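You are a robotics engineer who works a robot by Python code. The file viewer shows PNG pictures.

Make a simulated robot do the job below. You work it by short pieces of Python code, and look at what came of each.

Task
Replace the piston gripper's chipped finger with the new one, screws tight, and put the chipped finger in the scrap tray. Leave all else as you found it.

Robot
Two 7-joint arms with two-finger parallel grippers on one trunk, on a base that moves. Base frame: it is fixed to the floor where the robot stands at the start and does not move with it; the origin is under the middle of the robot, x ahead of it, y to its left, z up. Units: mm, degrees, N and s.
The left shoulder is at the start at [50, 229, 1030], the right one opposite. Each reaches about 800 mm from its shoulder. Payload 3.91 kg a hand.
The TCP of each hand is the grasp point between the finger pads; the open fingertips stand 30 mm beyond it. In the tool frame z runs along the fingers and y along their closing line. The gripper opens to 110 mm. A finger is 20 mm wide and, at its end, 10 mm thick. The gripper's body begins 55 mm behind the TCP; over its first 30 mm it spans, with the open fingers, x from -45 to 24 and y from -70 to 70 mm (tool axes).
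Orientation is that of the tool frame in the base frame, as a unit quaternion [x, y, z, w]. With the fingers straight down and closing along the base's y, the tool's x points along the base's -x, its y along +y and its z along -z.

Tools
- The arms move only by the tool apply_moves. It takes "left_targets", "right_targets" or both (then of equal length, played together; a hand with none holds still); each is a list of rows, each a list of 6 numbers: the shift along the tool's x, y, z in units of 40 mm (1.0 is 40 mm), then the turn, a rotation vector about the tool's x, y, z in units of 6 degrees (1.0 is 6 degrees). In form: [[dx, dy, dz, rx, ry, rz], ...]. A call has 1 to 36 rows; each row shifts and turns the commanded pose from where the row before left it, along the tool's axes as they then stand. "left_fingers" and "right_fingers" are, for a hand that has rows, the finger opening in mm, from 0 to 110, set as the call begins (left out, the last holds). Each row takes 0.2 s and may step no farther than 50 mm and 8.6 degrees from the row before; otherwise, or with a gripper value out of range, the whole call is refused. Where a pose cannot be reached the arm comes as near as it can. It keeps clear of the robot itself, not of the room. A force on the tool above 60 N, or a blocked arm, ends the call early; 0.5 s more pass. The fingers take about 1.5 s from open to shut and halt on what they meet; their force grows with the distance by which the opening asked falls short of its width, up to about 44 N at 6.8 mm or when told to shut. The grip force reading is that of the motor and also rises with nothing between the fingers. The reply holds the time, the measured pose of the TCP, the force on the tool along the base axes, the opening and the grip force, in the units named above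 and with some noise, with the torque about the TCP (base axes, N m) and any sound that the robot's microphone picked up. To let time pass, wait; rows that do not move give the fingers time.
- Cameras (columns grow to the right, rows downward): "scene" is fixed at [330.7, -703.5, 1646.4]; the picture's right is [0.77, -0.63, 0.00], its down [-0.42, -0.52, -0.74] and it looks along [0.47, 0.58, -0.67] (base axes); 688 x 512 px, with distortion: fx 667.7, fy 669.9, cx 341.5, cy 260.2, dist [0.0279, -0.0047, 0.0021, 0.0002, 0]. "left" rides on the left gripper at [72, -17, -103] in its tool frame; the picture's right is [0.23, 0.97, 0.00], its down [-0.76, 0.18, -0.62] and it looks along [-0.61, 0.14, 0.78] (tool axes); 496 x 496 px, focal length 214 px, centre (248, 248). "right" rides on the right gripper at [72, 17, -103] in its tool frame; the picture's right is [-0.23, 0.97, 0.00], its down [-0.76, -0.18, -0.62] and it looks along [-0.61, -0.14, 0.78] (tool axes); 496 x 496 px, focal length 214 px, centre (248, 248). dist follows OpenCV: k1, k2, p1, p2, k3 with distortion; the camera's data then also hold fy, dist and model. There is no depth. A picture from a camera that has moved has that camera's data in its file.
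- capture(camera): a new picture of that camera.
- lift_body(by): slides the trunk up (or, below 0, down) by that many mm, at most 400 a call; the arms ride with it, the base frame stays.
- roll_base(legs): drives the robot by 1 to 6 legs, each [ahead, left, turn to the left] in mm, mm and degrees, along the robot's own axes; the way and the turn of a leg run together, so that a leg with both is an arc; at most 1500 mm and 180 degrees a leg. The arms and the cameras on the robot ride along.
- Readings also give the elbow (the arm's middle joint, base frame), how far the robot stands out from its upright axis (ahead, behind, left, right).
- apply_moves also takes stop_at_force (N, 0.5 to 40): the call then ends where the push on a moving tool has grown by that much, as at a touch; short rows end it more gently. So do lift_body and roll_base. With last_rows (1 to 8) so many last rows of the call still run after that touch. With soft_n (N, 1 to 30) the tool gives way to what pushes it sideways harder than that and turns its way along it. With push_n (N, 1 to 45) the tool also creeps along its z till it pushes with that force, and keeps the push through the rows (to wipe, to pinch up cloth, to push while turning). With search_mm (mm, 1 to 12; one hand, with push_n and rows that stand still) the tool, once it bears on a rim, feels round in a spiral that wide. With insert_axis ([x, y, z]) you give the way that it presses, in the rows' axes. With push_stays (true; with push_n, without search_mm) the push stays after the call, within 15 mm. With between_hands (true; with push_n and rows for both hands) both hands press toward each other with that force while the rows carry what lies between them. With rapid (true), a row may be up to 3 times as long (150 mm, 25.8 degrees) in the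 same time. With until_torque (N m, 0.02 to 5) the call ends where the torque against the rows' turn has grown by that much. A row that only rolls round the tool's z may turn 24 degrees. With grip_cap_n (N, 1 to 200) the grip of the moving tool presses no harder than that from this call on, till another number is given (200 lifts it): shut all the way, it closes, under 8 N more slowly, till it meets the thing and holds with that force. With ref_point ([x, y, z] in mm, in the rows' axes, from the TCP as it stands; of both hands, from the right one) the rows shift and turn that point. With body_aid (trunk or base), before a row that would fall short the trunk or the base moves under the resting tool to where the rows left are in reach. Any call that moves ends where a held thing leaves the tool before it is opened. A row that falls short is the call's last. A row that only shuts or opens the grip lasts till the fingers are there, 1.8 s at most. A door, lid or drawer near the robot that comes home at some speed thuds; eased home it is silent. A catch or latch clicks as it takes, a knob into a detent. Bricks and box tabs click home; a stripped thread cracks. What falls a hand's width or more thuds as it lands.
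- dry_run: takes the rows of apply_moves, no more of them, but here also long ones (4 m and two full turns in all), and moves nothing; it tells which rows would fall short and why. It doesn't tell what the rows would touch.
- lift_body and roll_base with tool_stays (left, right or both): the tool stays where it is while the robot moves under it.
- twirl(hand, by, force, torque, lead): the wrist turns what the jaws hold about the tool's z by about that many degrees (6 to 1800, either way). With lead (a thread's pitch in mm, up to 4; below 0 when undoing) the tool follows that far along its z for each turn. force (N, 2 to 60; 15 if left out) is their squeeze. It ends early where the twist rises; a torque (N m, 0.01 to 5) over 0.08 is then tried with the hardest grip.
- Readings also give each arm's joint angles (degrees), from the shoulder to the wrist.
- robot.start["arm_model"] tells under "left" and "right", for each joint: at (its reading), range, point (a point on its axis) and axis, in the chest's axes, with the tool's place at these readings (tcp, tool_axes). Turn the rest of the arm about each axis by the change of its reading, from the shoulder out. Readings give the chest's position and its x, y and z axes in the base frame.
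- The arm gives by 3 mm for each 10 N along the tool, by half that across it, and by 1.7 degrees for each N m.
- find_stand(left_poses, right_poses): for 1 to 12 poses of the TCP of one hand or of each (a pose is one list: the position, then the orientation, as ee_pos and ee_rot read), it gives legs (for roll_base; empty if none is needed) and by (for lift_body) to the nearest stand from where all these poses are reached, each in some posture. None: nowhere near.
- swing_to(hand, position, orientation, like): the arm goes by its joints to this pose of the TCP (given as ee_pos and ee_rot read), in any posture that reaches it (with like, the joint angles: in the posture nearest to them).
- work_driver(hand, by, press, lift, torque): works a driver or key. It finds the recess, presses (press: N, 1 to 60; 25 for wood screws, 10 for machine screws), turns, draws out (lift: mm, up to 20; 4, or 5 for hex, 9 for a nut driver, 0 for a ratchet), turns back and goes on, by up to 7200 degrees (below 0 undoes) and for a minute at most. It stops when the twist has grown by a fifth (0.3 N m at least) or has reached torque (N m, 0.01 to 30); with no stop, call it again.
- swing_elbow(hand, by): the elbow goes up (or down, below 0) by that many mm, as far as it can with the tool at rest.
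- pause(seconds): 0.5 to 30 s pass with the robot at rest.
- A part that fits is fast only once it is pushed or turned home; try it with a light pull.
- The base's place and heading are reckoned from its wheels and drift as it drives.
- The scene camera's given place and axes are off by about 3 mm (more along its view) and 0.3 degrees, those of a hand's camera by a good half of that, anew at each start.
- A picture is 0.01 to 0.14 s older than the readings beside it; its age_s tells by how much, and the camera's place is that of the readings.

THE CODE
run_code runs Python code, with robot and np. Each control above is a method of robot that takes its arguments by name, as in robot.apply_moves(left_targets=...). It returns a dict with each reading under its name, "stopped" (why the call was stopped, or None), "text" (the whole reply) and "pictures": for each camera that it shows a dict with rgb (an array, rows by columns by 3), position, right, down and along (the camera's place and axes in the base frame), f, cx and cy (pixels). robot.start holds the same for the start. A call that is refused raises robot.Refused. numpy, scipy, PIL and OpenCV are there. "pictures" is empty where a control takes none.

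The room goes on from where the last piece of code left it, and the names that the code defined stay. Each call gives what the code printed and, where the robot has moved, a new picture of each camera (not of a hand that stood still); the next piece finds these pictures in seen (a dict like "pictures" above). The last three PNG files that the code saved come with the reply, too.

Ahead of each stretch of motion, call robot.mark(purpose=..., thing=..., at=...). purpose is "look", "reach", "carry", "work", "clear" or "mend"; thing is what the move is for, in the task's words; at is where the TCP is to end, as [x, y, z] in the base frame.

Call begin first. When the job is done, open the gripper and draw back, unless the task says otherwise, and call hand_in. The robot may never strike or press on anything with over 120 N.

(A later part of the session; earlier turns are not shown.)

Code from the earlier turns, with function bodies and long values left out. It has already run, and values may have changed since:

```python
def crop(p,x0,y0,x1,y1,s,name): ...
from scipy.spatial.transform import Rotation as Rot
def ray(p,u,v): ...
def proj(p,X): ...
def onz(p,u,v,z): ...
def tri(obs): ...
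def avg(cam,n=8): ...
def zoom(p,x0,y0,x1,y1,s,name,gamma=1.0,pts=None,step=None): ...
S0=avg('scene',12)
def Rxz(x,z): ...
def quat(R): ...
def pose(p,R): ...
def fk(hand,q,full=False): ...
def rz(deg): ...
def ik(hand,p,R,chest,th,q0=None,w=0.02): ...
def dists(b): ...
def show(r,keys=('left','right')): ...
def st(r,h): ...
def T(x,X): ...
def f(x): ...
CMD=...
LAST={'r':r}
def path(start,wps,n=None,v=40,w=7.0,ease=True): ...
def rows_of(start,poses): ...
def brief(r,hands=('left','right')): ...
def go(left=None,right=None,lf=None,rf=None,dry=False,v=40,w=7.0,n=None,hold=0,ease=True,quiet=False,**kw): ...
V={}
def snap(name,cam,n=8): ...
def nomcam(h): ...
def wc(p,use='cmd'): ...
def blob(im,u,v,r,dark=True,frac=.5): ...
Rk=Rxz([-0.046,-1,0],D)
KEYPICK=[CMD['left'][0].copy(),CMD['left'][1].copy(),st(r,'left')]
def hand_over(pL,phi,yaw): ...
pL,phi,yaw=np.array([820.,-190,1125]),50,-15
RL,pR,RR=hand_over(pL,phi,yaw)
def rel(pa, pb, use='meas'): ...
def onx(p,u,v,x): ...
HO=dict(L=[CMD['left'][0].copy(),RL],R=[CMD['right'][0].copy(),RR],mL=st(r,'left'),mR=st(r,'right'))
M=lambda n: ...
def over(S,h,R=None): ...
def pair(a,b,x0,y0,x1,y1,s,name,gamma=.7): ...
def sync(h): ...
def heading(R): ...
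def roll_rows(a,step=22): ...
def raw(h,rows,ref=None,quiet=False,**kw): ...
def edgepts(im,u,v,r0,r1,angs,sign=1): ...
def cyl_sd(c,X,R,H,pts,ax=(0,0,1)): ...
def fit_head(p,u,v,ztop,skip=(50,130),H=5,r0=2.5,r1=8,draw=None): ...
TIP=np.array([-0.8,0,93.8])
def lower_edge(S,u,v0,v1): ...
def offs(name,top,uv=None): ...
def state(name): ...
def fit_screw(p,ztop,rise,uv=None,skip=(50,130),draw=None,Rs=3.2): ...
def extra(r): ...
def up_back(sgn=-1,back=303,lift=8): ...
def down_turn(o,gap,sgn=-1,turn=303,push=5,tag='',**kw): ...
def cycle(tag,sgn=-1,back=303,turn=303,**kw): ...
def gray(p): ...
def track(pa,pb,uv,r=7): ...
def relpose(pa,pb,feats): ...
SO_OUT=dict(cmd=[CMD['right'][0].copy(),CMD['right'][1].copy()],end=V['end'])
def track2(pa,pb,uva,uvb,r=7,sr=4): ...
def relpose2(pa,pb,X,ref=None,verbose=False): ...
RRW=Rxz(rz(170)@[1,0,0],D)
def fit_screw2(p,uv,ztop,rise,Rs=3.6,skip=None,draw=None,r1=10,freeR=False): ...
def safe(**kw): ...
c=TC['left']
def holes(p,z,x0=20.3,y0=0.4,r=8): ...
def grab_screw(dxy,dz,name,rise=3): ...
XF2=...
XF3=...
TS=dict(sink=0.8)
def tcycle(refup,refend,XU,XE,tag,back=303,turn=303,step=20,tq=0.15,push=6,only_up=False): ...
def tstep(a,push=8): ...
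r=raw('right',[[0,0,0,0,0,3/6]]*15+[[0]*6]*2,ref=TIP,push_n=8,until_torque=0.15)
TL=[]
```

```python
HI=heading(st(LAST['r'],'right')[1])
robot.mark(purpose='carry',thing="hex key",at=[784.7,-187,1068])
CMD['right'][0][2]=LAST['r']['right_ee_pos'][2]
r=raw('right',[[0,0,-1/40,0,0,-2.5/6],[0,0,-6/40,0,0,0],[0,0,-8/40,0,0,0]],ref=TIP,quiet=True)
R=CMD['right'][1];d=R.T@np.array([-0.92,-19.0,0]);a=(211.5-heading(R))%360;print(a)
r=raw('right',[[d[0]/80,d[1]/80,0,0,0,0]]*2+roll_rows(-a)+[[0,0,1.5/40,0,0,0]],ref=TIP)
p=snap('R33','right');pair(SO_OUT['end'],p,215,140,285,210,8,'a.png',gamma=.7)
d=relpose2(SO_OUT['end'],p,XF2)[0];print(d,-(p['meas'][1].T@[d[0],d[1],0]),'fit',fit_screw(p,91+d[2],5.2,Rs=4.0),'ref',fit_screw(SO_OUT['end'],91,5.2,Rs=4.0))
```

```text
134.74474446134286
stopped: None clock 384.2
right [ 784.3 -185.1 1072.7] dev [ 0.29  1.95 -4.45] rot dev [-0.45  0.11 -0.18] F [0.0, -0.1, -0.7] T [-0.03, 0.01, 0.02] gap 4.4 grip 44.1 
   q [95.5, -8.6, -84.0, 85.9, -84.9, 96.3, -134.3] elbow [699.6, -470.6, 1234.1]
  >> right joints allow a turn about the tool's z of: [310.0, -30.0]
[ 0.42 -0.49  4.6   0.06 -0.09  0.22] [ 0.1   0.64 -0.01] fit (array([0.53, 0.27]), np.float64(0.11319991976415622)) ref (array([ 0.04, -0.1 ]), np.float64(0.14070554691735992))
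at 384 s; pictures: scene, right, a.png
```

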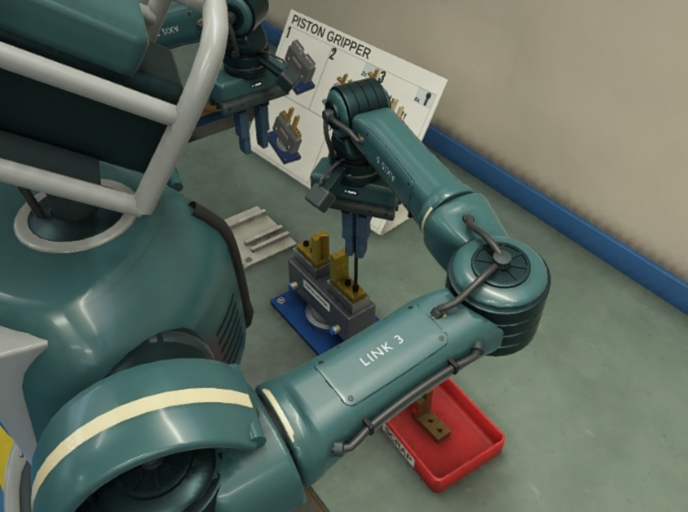

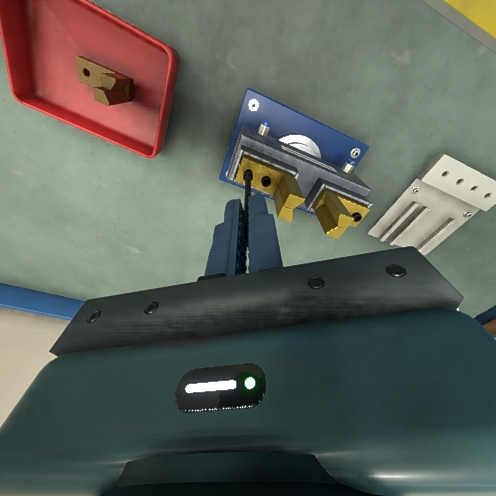

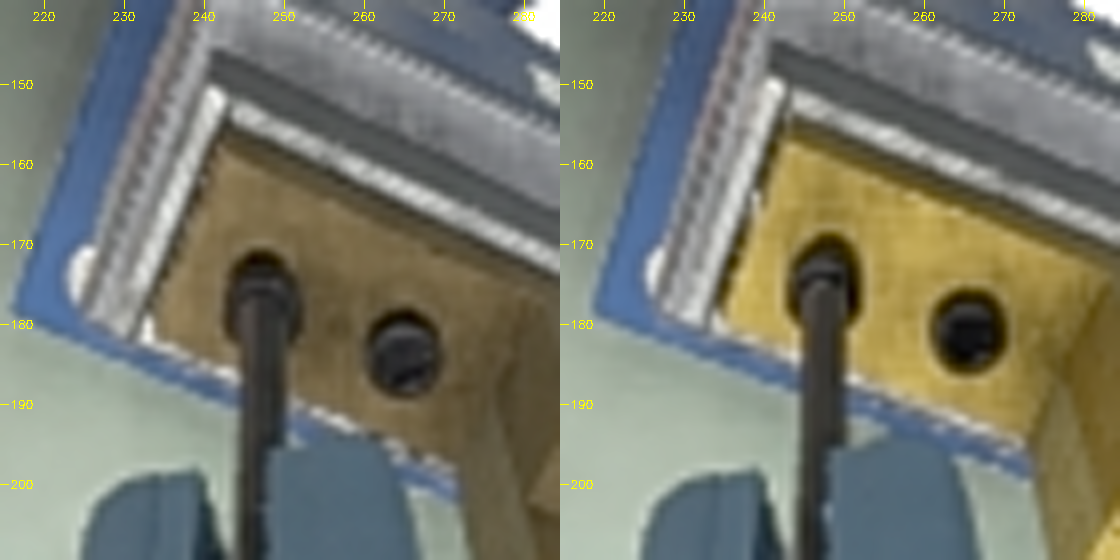

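```python
robot.mark(purpose='work',thing="new finger's outer screw",at=[784.7,-187,1063])
r=raw('right',[[0.25/40,0.45/40,1/40,0,0,0]]+[[0,0,1.5/40,0,0,0]]*5,stop_at_force=5,quiet=True)
p=snap('R34','right');d=relpose2(SO_OUT['end'],p,XF2)[0];print(r['stopped'],d,'fit',fit_screw(p,91+d[2],5.2,Rs=4.0))
assert abs(d[2])<1.0
CMD['right'][0][2]=LAST['r']['right_ee_pos'][2]
r=raw('right',roll_rows(300,18)+[[0]*6],ref=TIP,push_n=6,until_torque=0.15)
p=snap('O1','right',4)
```

```text
stopped in row 6 (right hand): the force on the tool changed by as much as was asked; the commanded pose now lies on the row's line, as far along as the tool got [-0.05  0.03  0.35 -0.06 -0.2   0.24] fit (array([ 0.27, -0.09]), np.float64(0.07267699736431155))
stopped: None clock 390.3
right [ 786.6 -187.3 1067.5] dev [ 2.33 -0.06 -0.9 ] rot dev [-0.15 -0.25 -0.36] F [-0.1, -1.6, 4.2] T [-0.12, -0.02, 0.03] gap 4.4 grip 43.4 
   q [108.0, -8.5, -96.7, 86.3, -71.8, 82.7, 163.5] elbow [682.9, -465.8, 1292.9]
  >> right joints allow a turn about the tool's z of: [10.0, -330.0]
at 390 s; pictures: scene, right
```

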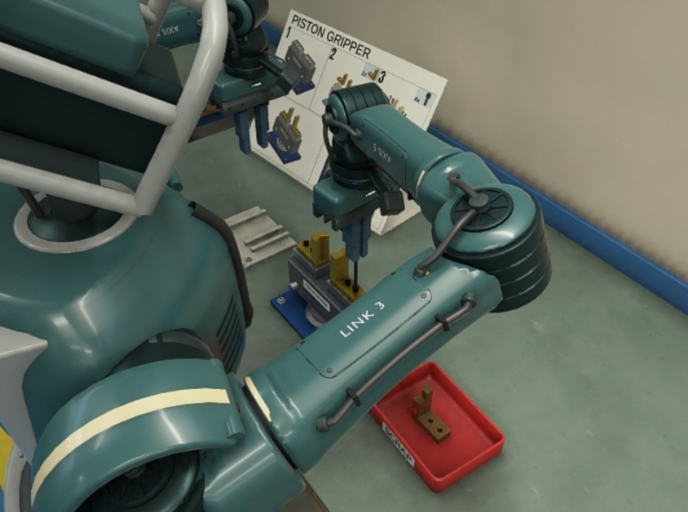

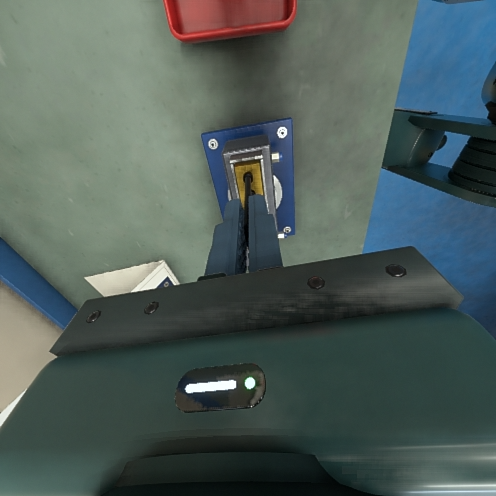

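```python
XF4=np.delete(XF3,8,0);TS.update(sink=1.1,s0=1.1)
for i in range(5):
    if not tcycle(V['R34'],V['O1'],XF2,XF4,'so',step=20 if i<4 else 15): break
    if i==1 and TS['sink']<2.0: print('not sinking');break
print(heading(st(LAST['r'],'right')[1]))
```

```text
so gap 5.5 [ 0.43 -0.64] [ 0.29 -0.69] | down F 0.9 at -0.24 (seat -1.10) | sink 1.76 z 1065.9 F [-1.8, -2.4, 6.4] T [-0.18, 0.12, 0.0] j7 162.9 []
so gap 6.1 [ 0.32 -0.93] [ 0.38 -0.58] | down F 0.9 at -1.99 (seat -1.76) | sink 2.56 z 1065.1 F [-1.3, -0.8, 6.6] T [-0.08, 0.16, 0.02] j7 163.7 []
so gap 5.1 [1.15 0.65] [1.23 0.97] | down F 0.8 at -2.92 (seat -2.56) | sink 3.38 z 1064.1 F [-1.5, 0.8, 7.0] T [0.05, 0.14, 0.0] j7 163.5 []
so gap 6.2 [0.3  1.16] [0.37 1.39] | down F 0.8 at -3.59 (seat -3.38) | sink 4.50 z 1063.8 F [-0.1, 0.5, 6.5] T [-0.05, -0.01, 0.0] j7 164.1 []
so gap 7.2 [ 0.91 -0.57] [ 0.96 -0.48] | down F 2.2 at -4.63 (seat -4.50) | sink 5.24 z 1063.1 F [-1.3, 1.7, 7.0] T [0.11, 0.04, 0.0] j7 164.1 []
-89.02735907408551
at 434 s; pictures: scene, right
```

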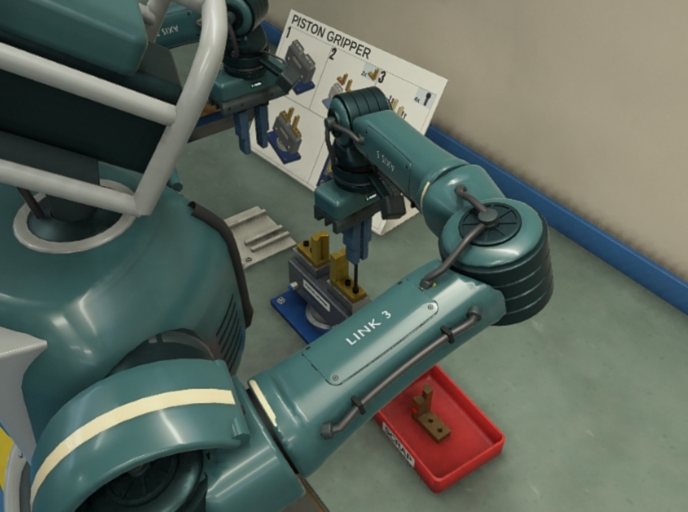

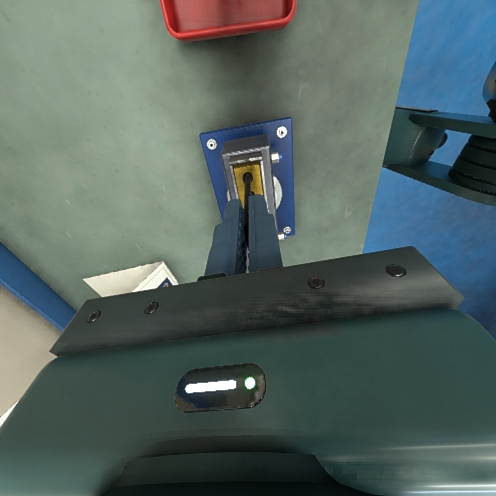

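```python
ok=tcycle(V['R34'],V['O1'],XF2,XF4,'so',only_up=True);print()
assert ok
r=raw('right',[[0,0,0,0,0,6/6]]*12+[[0,0,0,0,0,3.5/6]]*22+[[0]*6]*2,ref=TIP,push_n=8,until_torque=0.3)
print(heading(st(r,'right')[1]))
```

```text
so gap 6.1 [-1.09  1.37] [-0.95  0.94] | down F 0.3 at -5.22 (seat -5.24) 
stopped: stopped in row 27 (right hand): the torque grew by the amount asked; the commanded pose is now the measured one clock 446.2
right [ 785.8 -185.9 1062.8] dev [ 3.36 -0.13 -2.16] rot dev [ 0.22  0.39 27.42] F [1.2, 0.6, -0.5] T [-0.04, -0.03, 0.05] gap 4.4 grip 43.9 
   q [96.8, -8.2, -86.9, 86.2, -83.4, 92.9, -16.1] elbow [697.2, -472.5, 1239.5]
  >> right joints allow a turn about the tool's z of: [190.0, -150.0]
  >> stopped in row 27 (right hand): the torque grew by the amount asked; the commanded pose is now the measured one
92.91735013262426
at 446 s; pictures: scene, right
```

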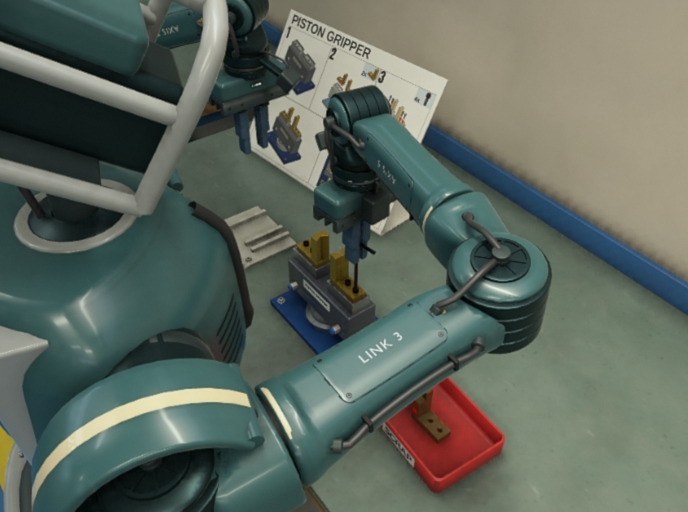

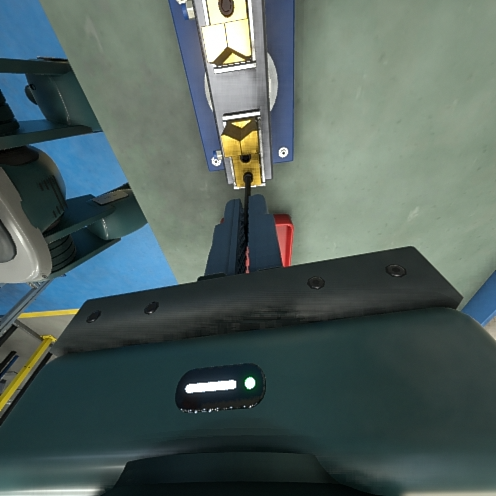

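```python
sync('right');TL=[]
for i in range(5):
    t=tstep(6);TL.append(t)
    if t>0.38 or (len(TL)>1 and np.mean(TL[-2:])>0.31) or extra(LAST['r']): break
```

```text
step 6 heading 87.1 T [-0.05, 0.09, 0.28] F [-0.6, 0.7, 6.4] gap 4.5 z 1062.7 []
step 6 heading 81.6 T [-0.04, 0.06, 0.26] F [-1.2, 0.1, 6.1] gap 4.5 z 1062.7 []
step 6 heading 75.5 T [-0.04, 0.09, 0.34] F [0.4, 1.4, 8.9] gap 4.5 z 1062.7 []
step 6 heading 69.4 T [-0.02, 0.19, 0.31] F [-0.5, 0.1, 8.4] gap 4.7 z 1062.7 []
at 450 s; pictures: scene, right
```

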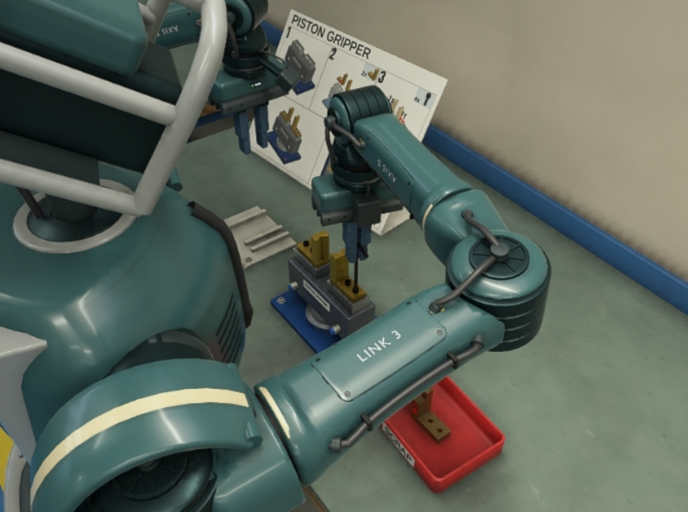

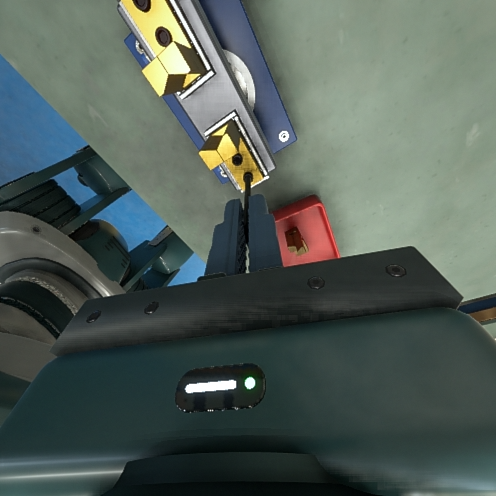

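```python
robot.mark(purpose='carry',thing="hex key",at=HO['mR'][0].tolist())
CMD['right'][0][2]=LAST['r']['right_ee_pos'][2]
r=raw('right',[[0,0,-1/40,0,0,-3/6],[0,0,-7/40,0,0,0],[0,0,-14/40,0,0,0]],ref=TIP,quiet=True)
sync('right');sync('left');Rcur=CMD['right'][1].copy()
pRm=HO['mR'][0];pLm=HO['mL'][0]
r=safe(right=[(CMD['right'][0]+[0,-8,35],rz(12)@Rcur),(pRm,RR)],left=[(pLm-110*RL[:,2],RL),(pLm-45*RL[:,2],RL)],lf=26,hold=1)
snap('L51','left');snap('R35','right')
pair(V['L9'],V['L51'],200,60,310,240,5,'a.png',gamma=.8)
pair(V['R9'],V['R35'],215,150,315,250,6,'b.png',gamma=.8)
```

```text
16 rows every row is in reach
stopped: None clock 456.3
left [ 825.7 -158.7 1151.5] dev [-1.72 -1.7  -1.83] rot dev [-0.14 -0.09  0.16] F [1.2, -0.6, 0.1] T [0.02, -0.01, -0.02] gap 25.5 grip 0.0 
   q [98.2, 73.9, -85.4, 120.0, -47.6, 61.9, -46.0] elbow [720.1, 242.8, 1220.5]
right [ 804.3 -243.5 1160.3] dev [ 1.4 -0.6  3. ] rot dev [-0.02  0.02 -0.15] F [0.1, 0.4, 0.0] T [0.01, -0.02, 0.01] gap 4.8 grip 43.5 
   q [85.7, 18.7, -66.2, 105.4, -83.5, 73.0, -96.4] elbow [652.9, -610.7, 1187.5]
  >> left joints allow a turn about the tool's z of: [130.0, -230.0]
  >> right joints allow a turn about the tool's z of: [350.0, -70.0]
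at 456 s; pictures: scene, right, left, a.png, b.png
```

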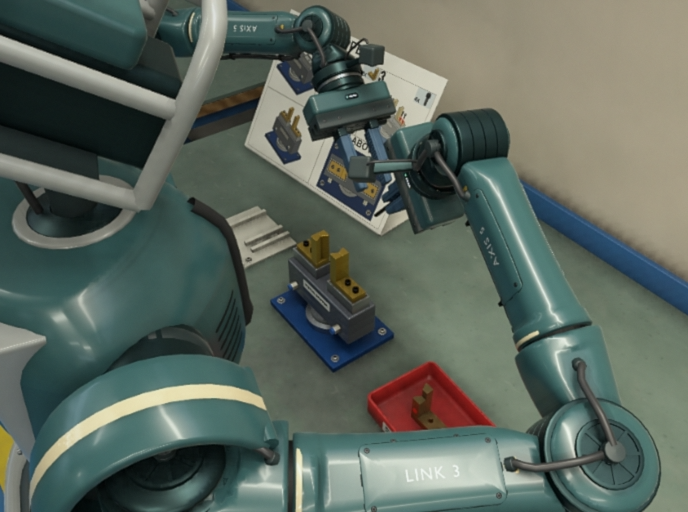

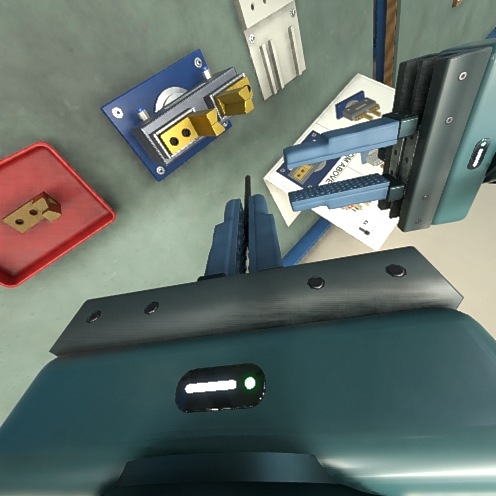

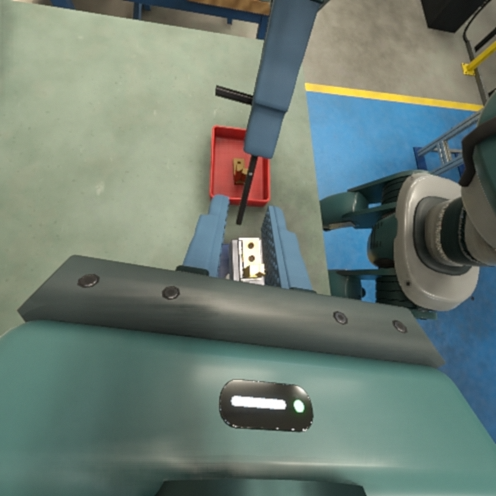

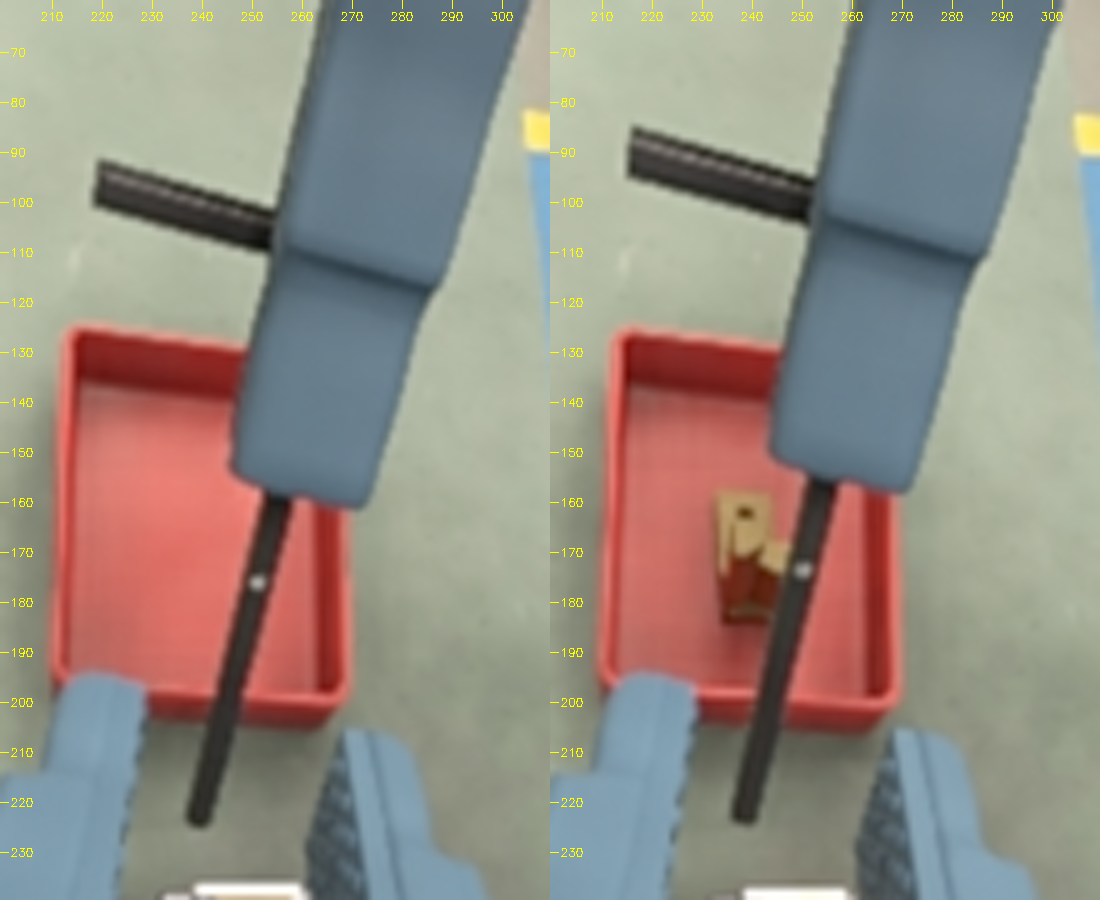

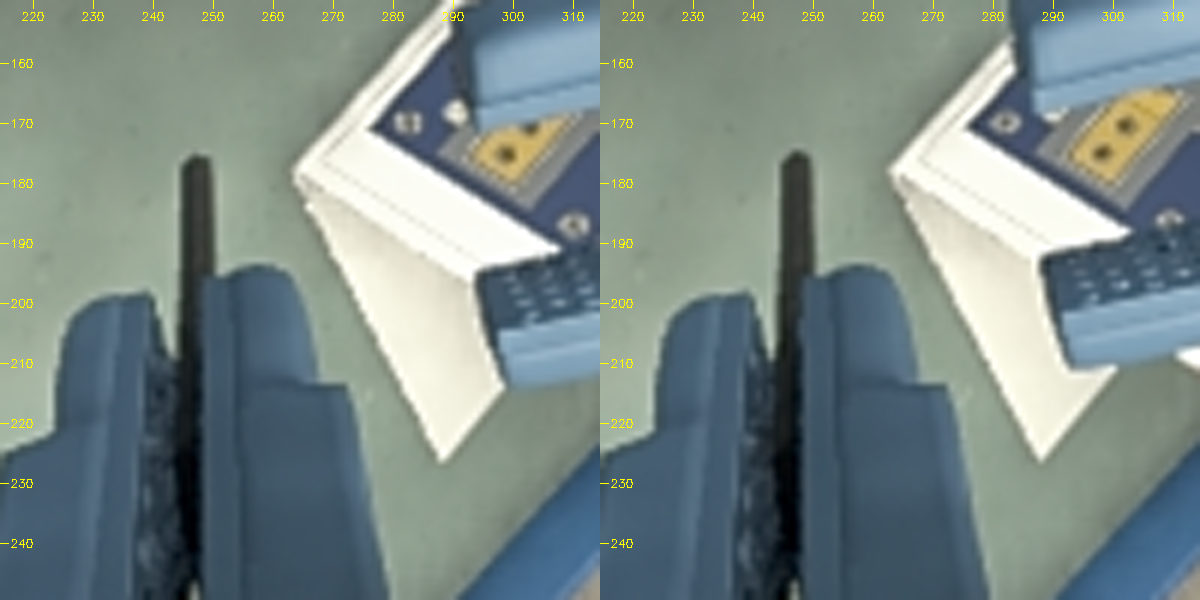

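```python
for z in (60,61,62,63):
    K=np.array([onz(c,u,v,z) for u,v in [(238.2,224.2),(250.2,173.5),(254,157),(215.3,89.8),(248,99.2)]]);print(z,K[:,:2].round(2).tolist(),K[4,0]-K[0,0])
print(rel(V['R35'],V['L51'])([TIP,[-1,0,1.7]]),rel(V['R9'],V['L9'])([TIP,[-1,0,1.7]]))
```

```text
60 [[-28.77, -0.1], [17.52, -0.22], [29.75, -0.32], [62.3, -32.79], [62.23, -12.33]] 90.99632426761129
61 [[-29.4, -0.01], [17.18, -0.13], [29.48, -0.23], [62.23, -32.9], [62.16, -12.32]] 91.55872429398711
62 [[-30.02, 0.08], [16.84, -0.04], [29.22, -0.15], [62.17, -33.01], [62.1, -12.31]] 92.12112432036295
63 [[-30.65, 0.17], [16.5, 0.05], [28.96, -0.06], [62.11, -33.13], [62.04, -12.29]] 92.6835243467388
[[-30.97  -2.02  61.32]
 [ 61.13  -2.05  61.47]] [[-33.19   1.28  66.42]
 [ 58.9    1.79  66.43]]
at 456 s; pictures: none, as the robot has not moved
```

```python
robot.mark(purpose='reach',thing="hex key",at=pLm.tolist())
p0=CMD['left'][0]
r=go(left=[(p0+RL@[4,-0.6,16],RL),(p0+RL@[4,-0.6,40.3],RL)],v=16,hold=1,lf=16)
snap('L52','left');snap('R36','right')
pair(V['L8'],V['L52'],195,85,305,235,5,'a.png',gamma=.8)
pair(V['R8'],V['R36'],215,150,315,250,6,'b.png',gamma=.8)
```

```text
stopped: None clock 457.6
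left [ 819.1 -191.1 1130.7] dev [-0.25 -1.64  0.21] rot dev [-0.21 -0.    0.13] F [-1.6, -0.7, 0.5] T [0.0, 0.03, -0.01] gap 15.4 grip 0.1 
   q [95.9, 69.4, -87.0, 122.2, -52.5, 55.6, -42.2] elbow [740.9, 225.0, 1217.5]
  >> left joints allow a turn about the tool's z of: [130.0, -240.0]
at 458 s; pictures: scene, left, a.png, b.png
```

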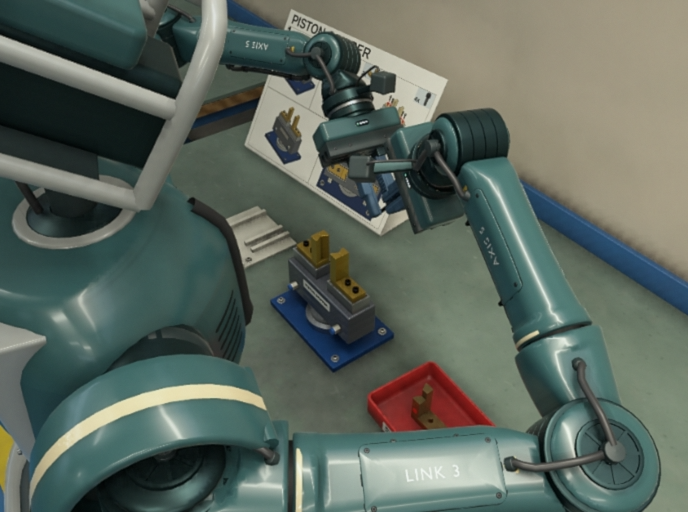

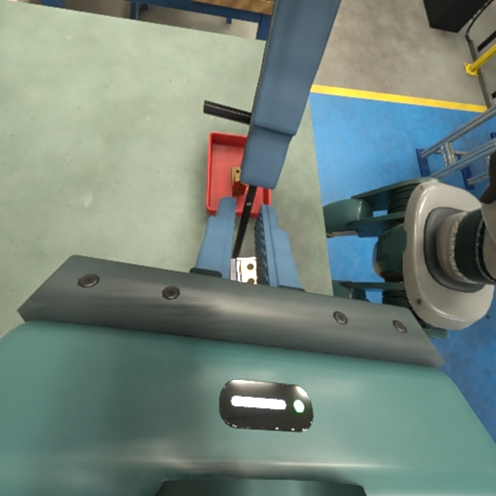

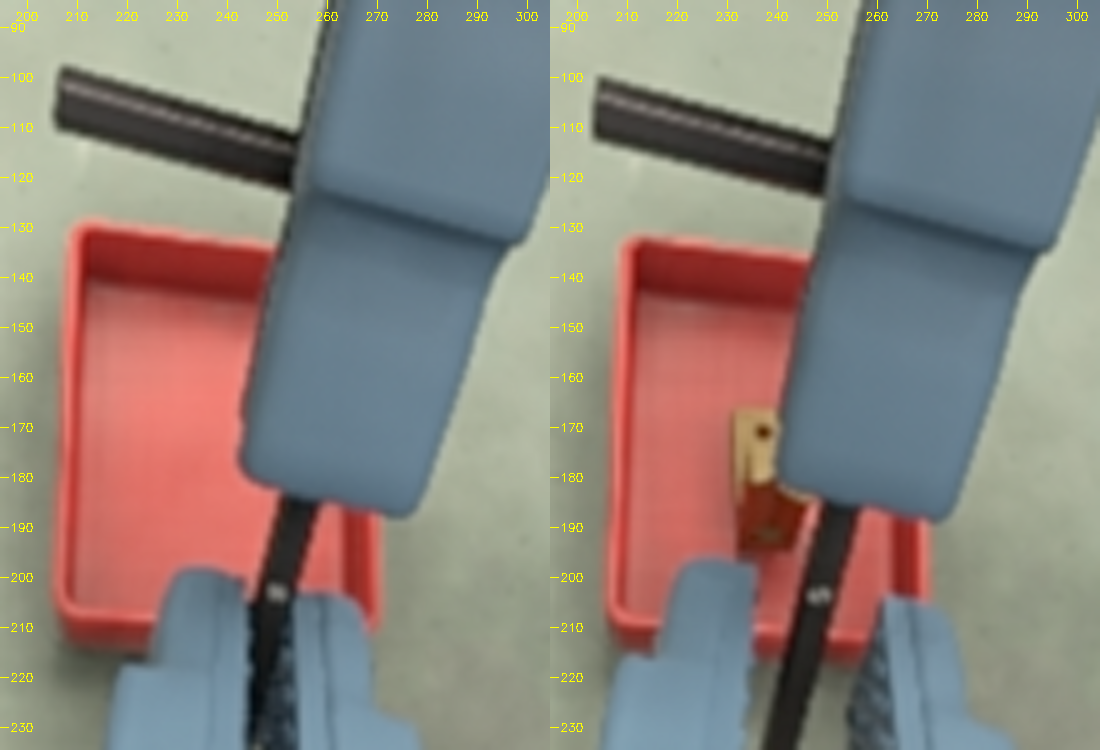

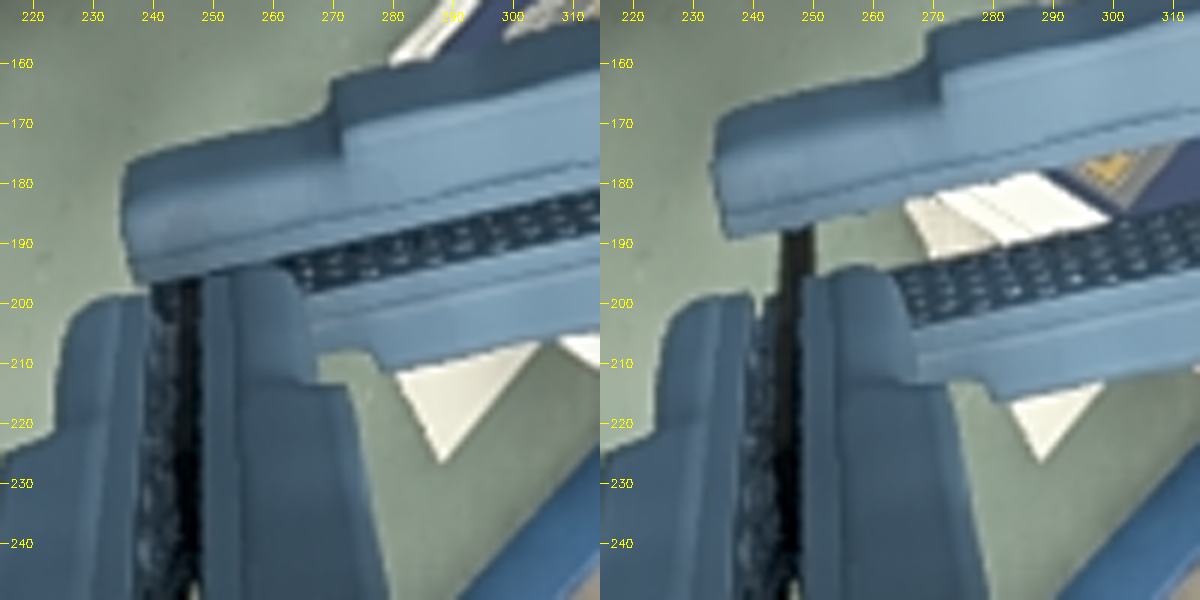

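```python
r=go(left=[(CMD['left'][0]+RL@[0,-0.8,0],RL)],n=1,quiet=True)
r=go(left=[(CMD['left'][0],RL)],n=1,lf=0,grip_cap_n=25)
assert 3.5<r['left_finger_gap']<6 and r['left_grasp_force']>15
robot.mark(purpose='clear',thing="hex key",at=(CMD['right'][0]-50*RR[:,2]).tolist())
r=go(right=[(CMD['right'][0],RR)],n=1,rf=30,quiet=True)
r=go(right=[(CMD['right'][0]-50*RR[:,2],RR)],v=25)
brief(r,('left',))
snap('L53','left');pair(V['L6'],V['L53'],195,85,305,235,5,'a.png',gamma=.8)
```

```text
stopped: None clock 459.6
left [ 817.9 -191.6 1130.7] dev [-2.22 -1.93  0.21] rot dev [-0.08  0.16  0.32] F [-0.6, -0.7, 0.7] T [0.0, 0.03, -0.01] gap 4.5 grip 26.5 
   q [95.8, 69.3, -87.0, 122.0, -52.5, 55.6, -42.1] elbow [741.7, 225.5, 1218.5]
  >> left joints allow a turn about the tool's z of: [130.0, -240.0]
stopped: None clock 461.5
right [ 796.9 -274.3 1199. ] dev [ 2.32 -0.36  3.4 ] rot dev [-0.14 -0.08 -0.2 ] F [0.9, 0.8, -0.5] T [0.0, -0.01, 0.01] gap 30.4 grip 0.1 
   q [88.6, 22.5, -61.8, 105.5, -77.9, 77.3, -97.9] elbow [639.0, -627.4, 1206.5]
  >> right joints allow a turn about the tool's z of: [340.0, -70.0]
stopped: None clock 461.5
left [ 817.8 -191.6 1130.7] dev [-2.32 -1.93  0.21] rot dev [-0.13 -0.02  0.31] F [0.2, -1.1, 0.9] T [0.03, 0.02, 0.01] gap 4.5 grip 27.1 
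   q [95.8, 69.3, -87.0, 122.0, -52.5, 55.6, -42.1] elbow [741.7, 225.5, 1218.5]
  >> right joints allow a turn about the tool's z of: [340.0, -70.0]
at 462 s; pictures: scene, right, left, a.png
```

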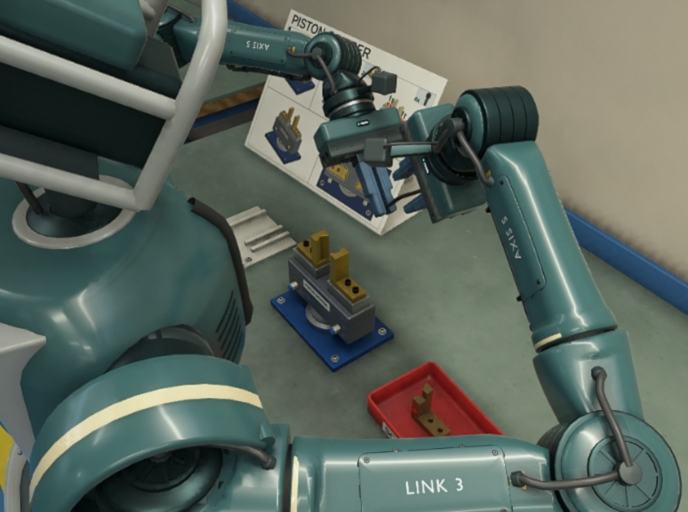

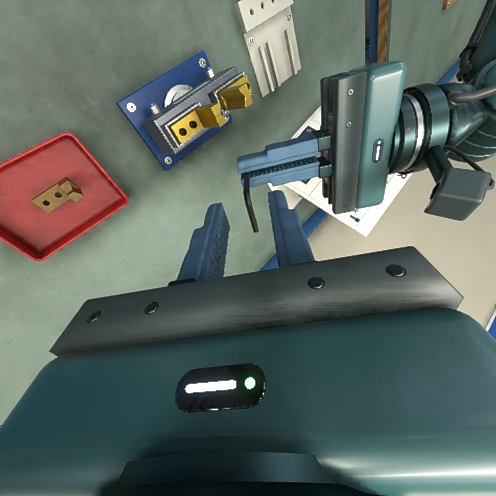

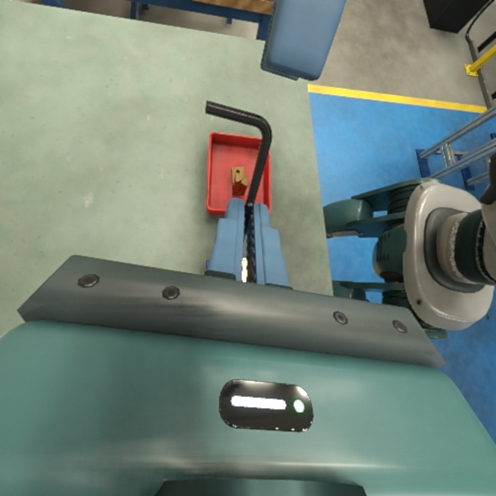

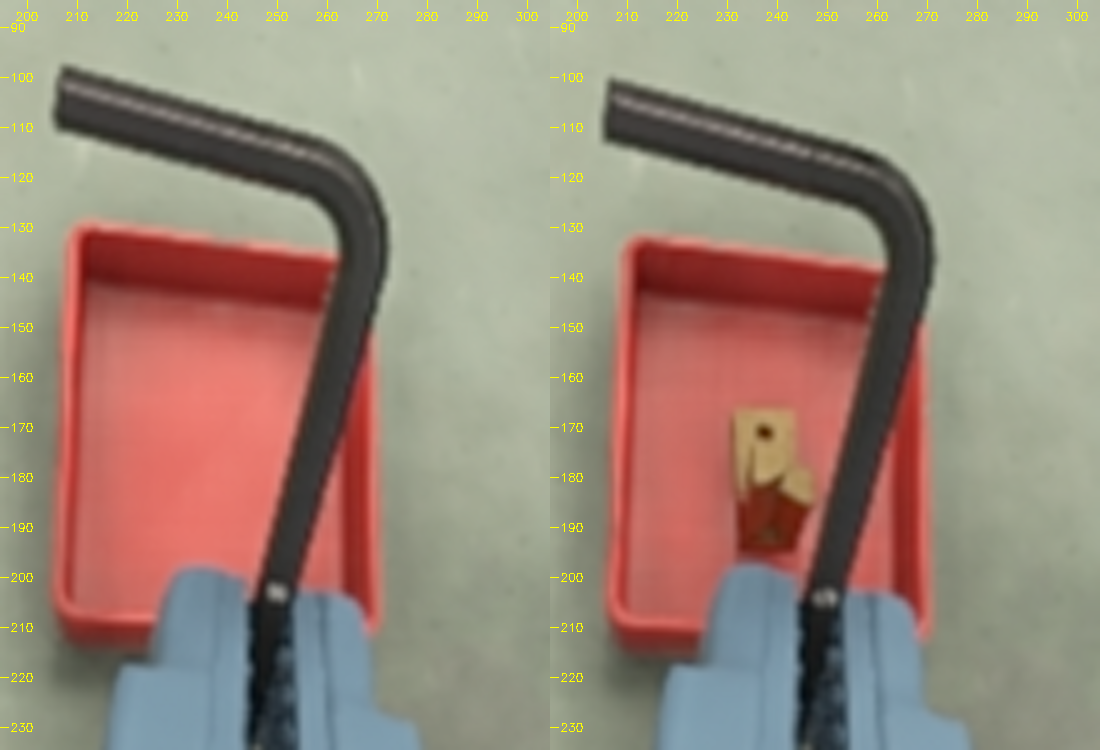

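```python
KP=KEYPICK[2][0]
robot.mark(purpose='carry',thing="hex key",at=KP.tolist())
Rmid=rz(yaw/3)@Rot.from_euler('x',-phi/3,degrees=True).as_matrix()@Rk
r=safe(left=[([812,60,1085],Rmid),(KP+[0,-1,62],Rk),(KP+[0,-1,12],Rk)],right=[([700,-530,1260],RRW)],rf=60,hold=1,v=35)
p=snap('L54','left')
XK=np.array([onz(M('L5'),u,v,z) for u,v,z in [(396.2,155.3,863.7),(366.7,202.7,863.7),(343.3,239.2,863.7),(325,267.5,863.7),(347,110,855),(313,128,863),(297,171,863),(160,86,863),(161,138,863),(166,22,853),(461,115,863.7),(392,93,863.7),(162,229,863)]])
print(relpose2(V['L5'],p,XK,ref=np.array([20,0,22.])))
pair(V['L5'],p,150,70,330,260,3,'a.png',gamma=.9)
```

```text
15 rows every row is in reach
stopped: None clock 465.2
left [808.2 145.9 900.7] dev [-0.9 -2.2  0.6] rot dev [-0.08  0.08 -0.12] F [0.7, 0.0, -0.1] T [0.04, -0.04, 0.0] gap 4.5 grip 27.3 
   q [86.1, 103.3, -110.0, 121.2, -102.0, 69.5, -54.8] elbow [573.9, 302.2, 1198.7]
right [ 701.6 -533.5 1260.9] dev [ 1.6 -3.5  0.9] rot dev [0.27 0.44 0.02] F [-0.1, 0.7, -0.3] T [0.0, 0.01, -0.01] gap 60.4 grip 0.0 
   q [126.3, 49.8, -88.7, 104.0, -58.2, 111.4, -127.3] elbow [486.8, -706.0, 1333.1]
  >> left joints allow a turn about the tool's z of: [110.0, -220.0]
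  >> right joints allow a turn about the tool's z of: [320.0, -40.0]
(array([-0.11, -2.57, 12.49,  0.08,  0.15,  0.02]), np.float64(0.07114175089082408), 13)
at 465 s; pictures: scene, right, left, a.png
```

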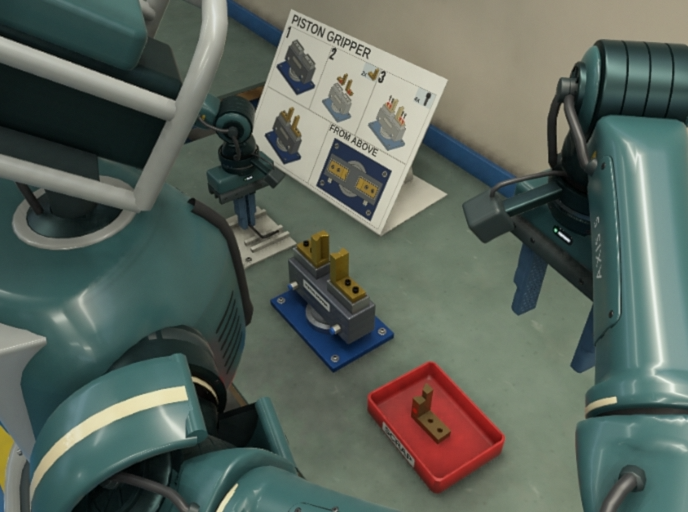

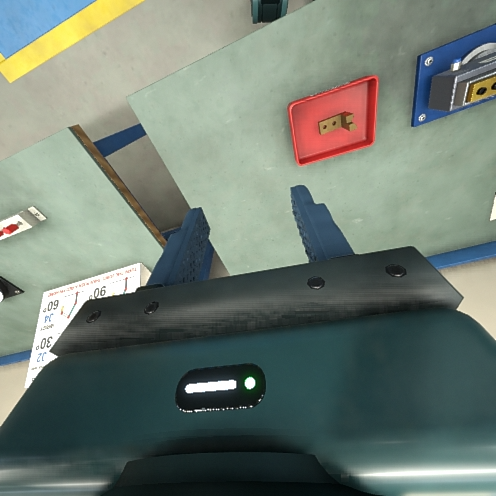

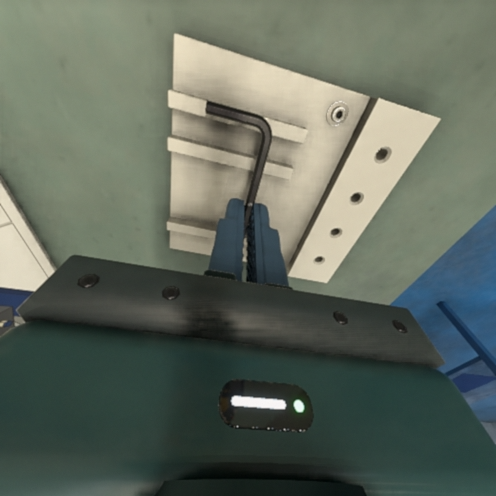

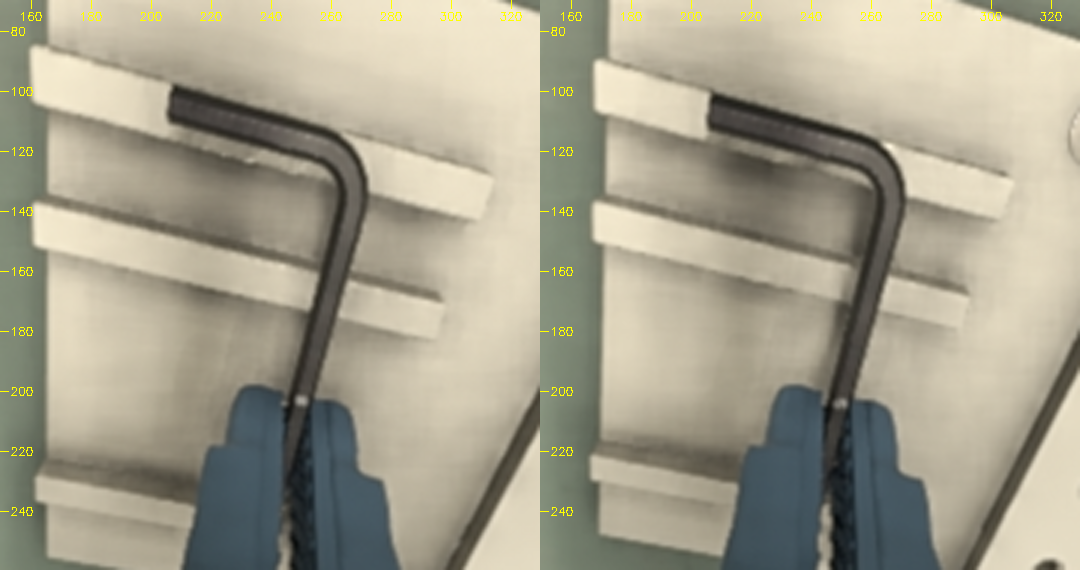

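```python
p0=CMD['left'][0]+[0.1,2.0,0]
r=go(left=[(p0+[0,0,-4],Rk),(p0+[0,0,-17],Rk)],n=6,ease=False,stop_at_force=3)
p=snap('L55','left');d=relpose2(V['L5'],p,XK,ref=np.array([20,0,22.]))[0];print(d)
assert r['stopped'] and abs(d[2])<2.5
robot.mark(purpose='clear',thing="hex key",at=[800,120,1120])
r=go(left=[(CMD['left'][0],Rk)],n=1,lf=30)
p=snap('L56','left');pair(V['L5'],p,150,70,330,260,3,'a.png',gamma=.9)
```

```text
stopped: stopped in row 6 (left hand): the force on the tool changed by as much as was asked; the commanded pose now lies on the row's line, as far along as the tool got clock 466.8
left [809.6 148.1 888.3] dev [ 0.4 -2.   5.2] rot dev [-0.08  0.08 -0.12] F [0.4, 0.1, 0.8] T [-0.02, 0.0, 0.0] gap 4.5 grip 27.1 
   q [84.8, 102.1, -111.2, 119.9, -102.7, 67.0, -54.6] elbow [580.9, 298.6, 1200.0]
  >> left joints allow a turn about the tool's z of: [110.0, -220.0]
  >> stopped in row 6 (left hand): the force on the tool changed by as much as was asked; the commanded pose now lies on the row's line, as far along as the tool got
[ 1.25 -1.23  0.61  0.07  0.18  0.06]
stopped: None clock 467.6
left [808.8 148.9 889.5] dev [-0.8  0.8  1.2] rot dev [-0.08  0.08 -0.12] F [0.1, 0.6, -1.0] T [0.02, -0.04, -0.01] gap 29.7 grip 0.0 
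   q [84.8, 102.1, -111.1, 119.7, -102.6, 67.0, -54.8] elbow [580.9, 298.6, 1200.0]
  >> left joints allow a turn about the tool's z of: [110.0, -220.0]
at 468 s; pictures: scene, left, a.png
```

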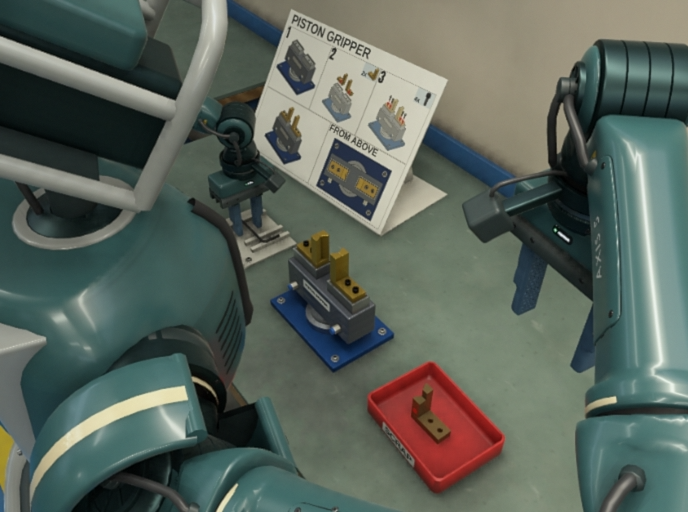

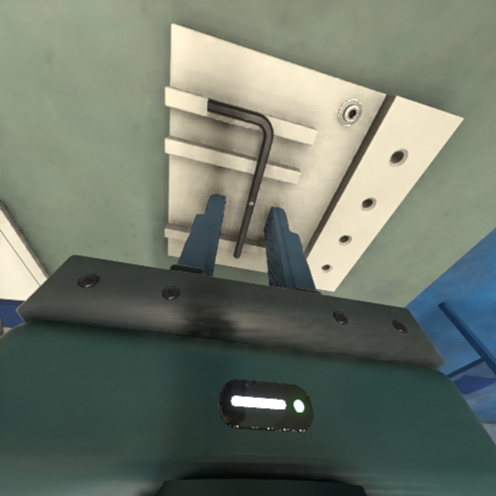

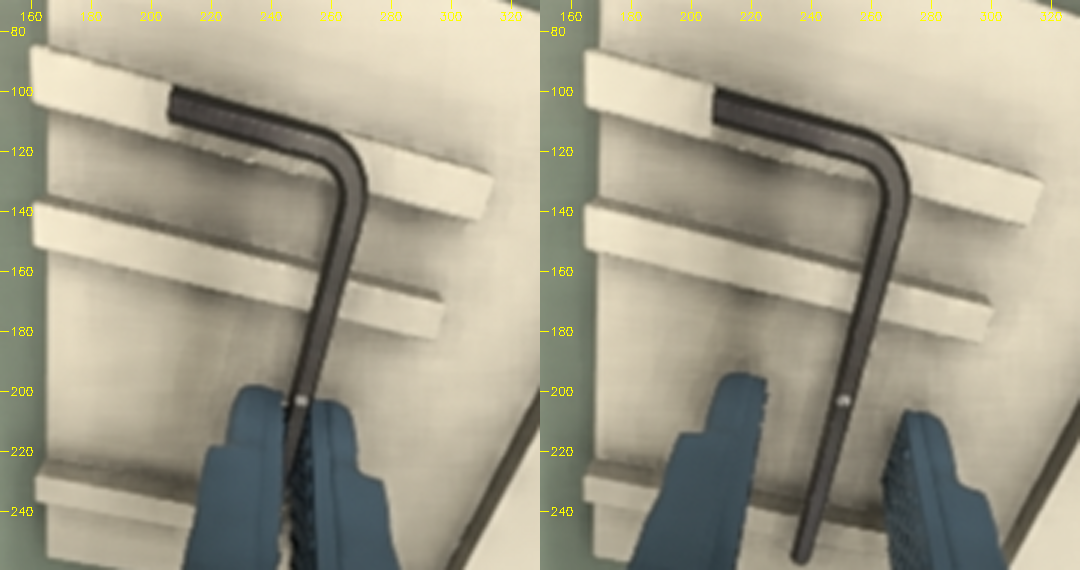

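```python
r=go(left=[(CMD['left'][0]+[0,0,40],Rk)],v=25,quiet=True)
r=safe(left=[([800,130,1130],Rk)],lf=80)
SF=avg('scene',12)
pair(S0,SF,270,220,400,375,4,'a.png',gamma=.8)
pair(S0,SF,325,262,380,310,10,'b.png',gamma=.7)
pair(S0,SF,215,0,520,500,2,'c.png',gamma=1)
print([(lower_edge(S,355,288,295.5),lower_edge(S,347.3,281,288.5)) for S in (S0,SF)])
```

```text
7 rows every row is in reach
stopped: None clock 470.6
left [ 797.4  132.3 1133.7] dev [-2.6  2.3  3.7] rot dev [-0.16  0.   -0.12] F [-0.6, 0.7, 0.5] T [0.0, 0.02, -0.01] gap 80.2 grip 0.2 
   q [97.7, 102.2, -70.6, 123.7, -75.7, 113.0, -50.6] elbow [584.1, 303.4, 1199.4]
  >> left joints allow a turn about the tool's z of: [120.0, -220.0]
[(np.float64(293.02), np.float64(285.54)), (np.float64(293.06), np.float64(285.54))]
at 471 s; pictures: scene, left, a.png, b.png, c.png
```

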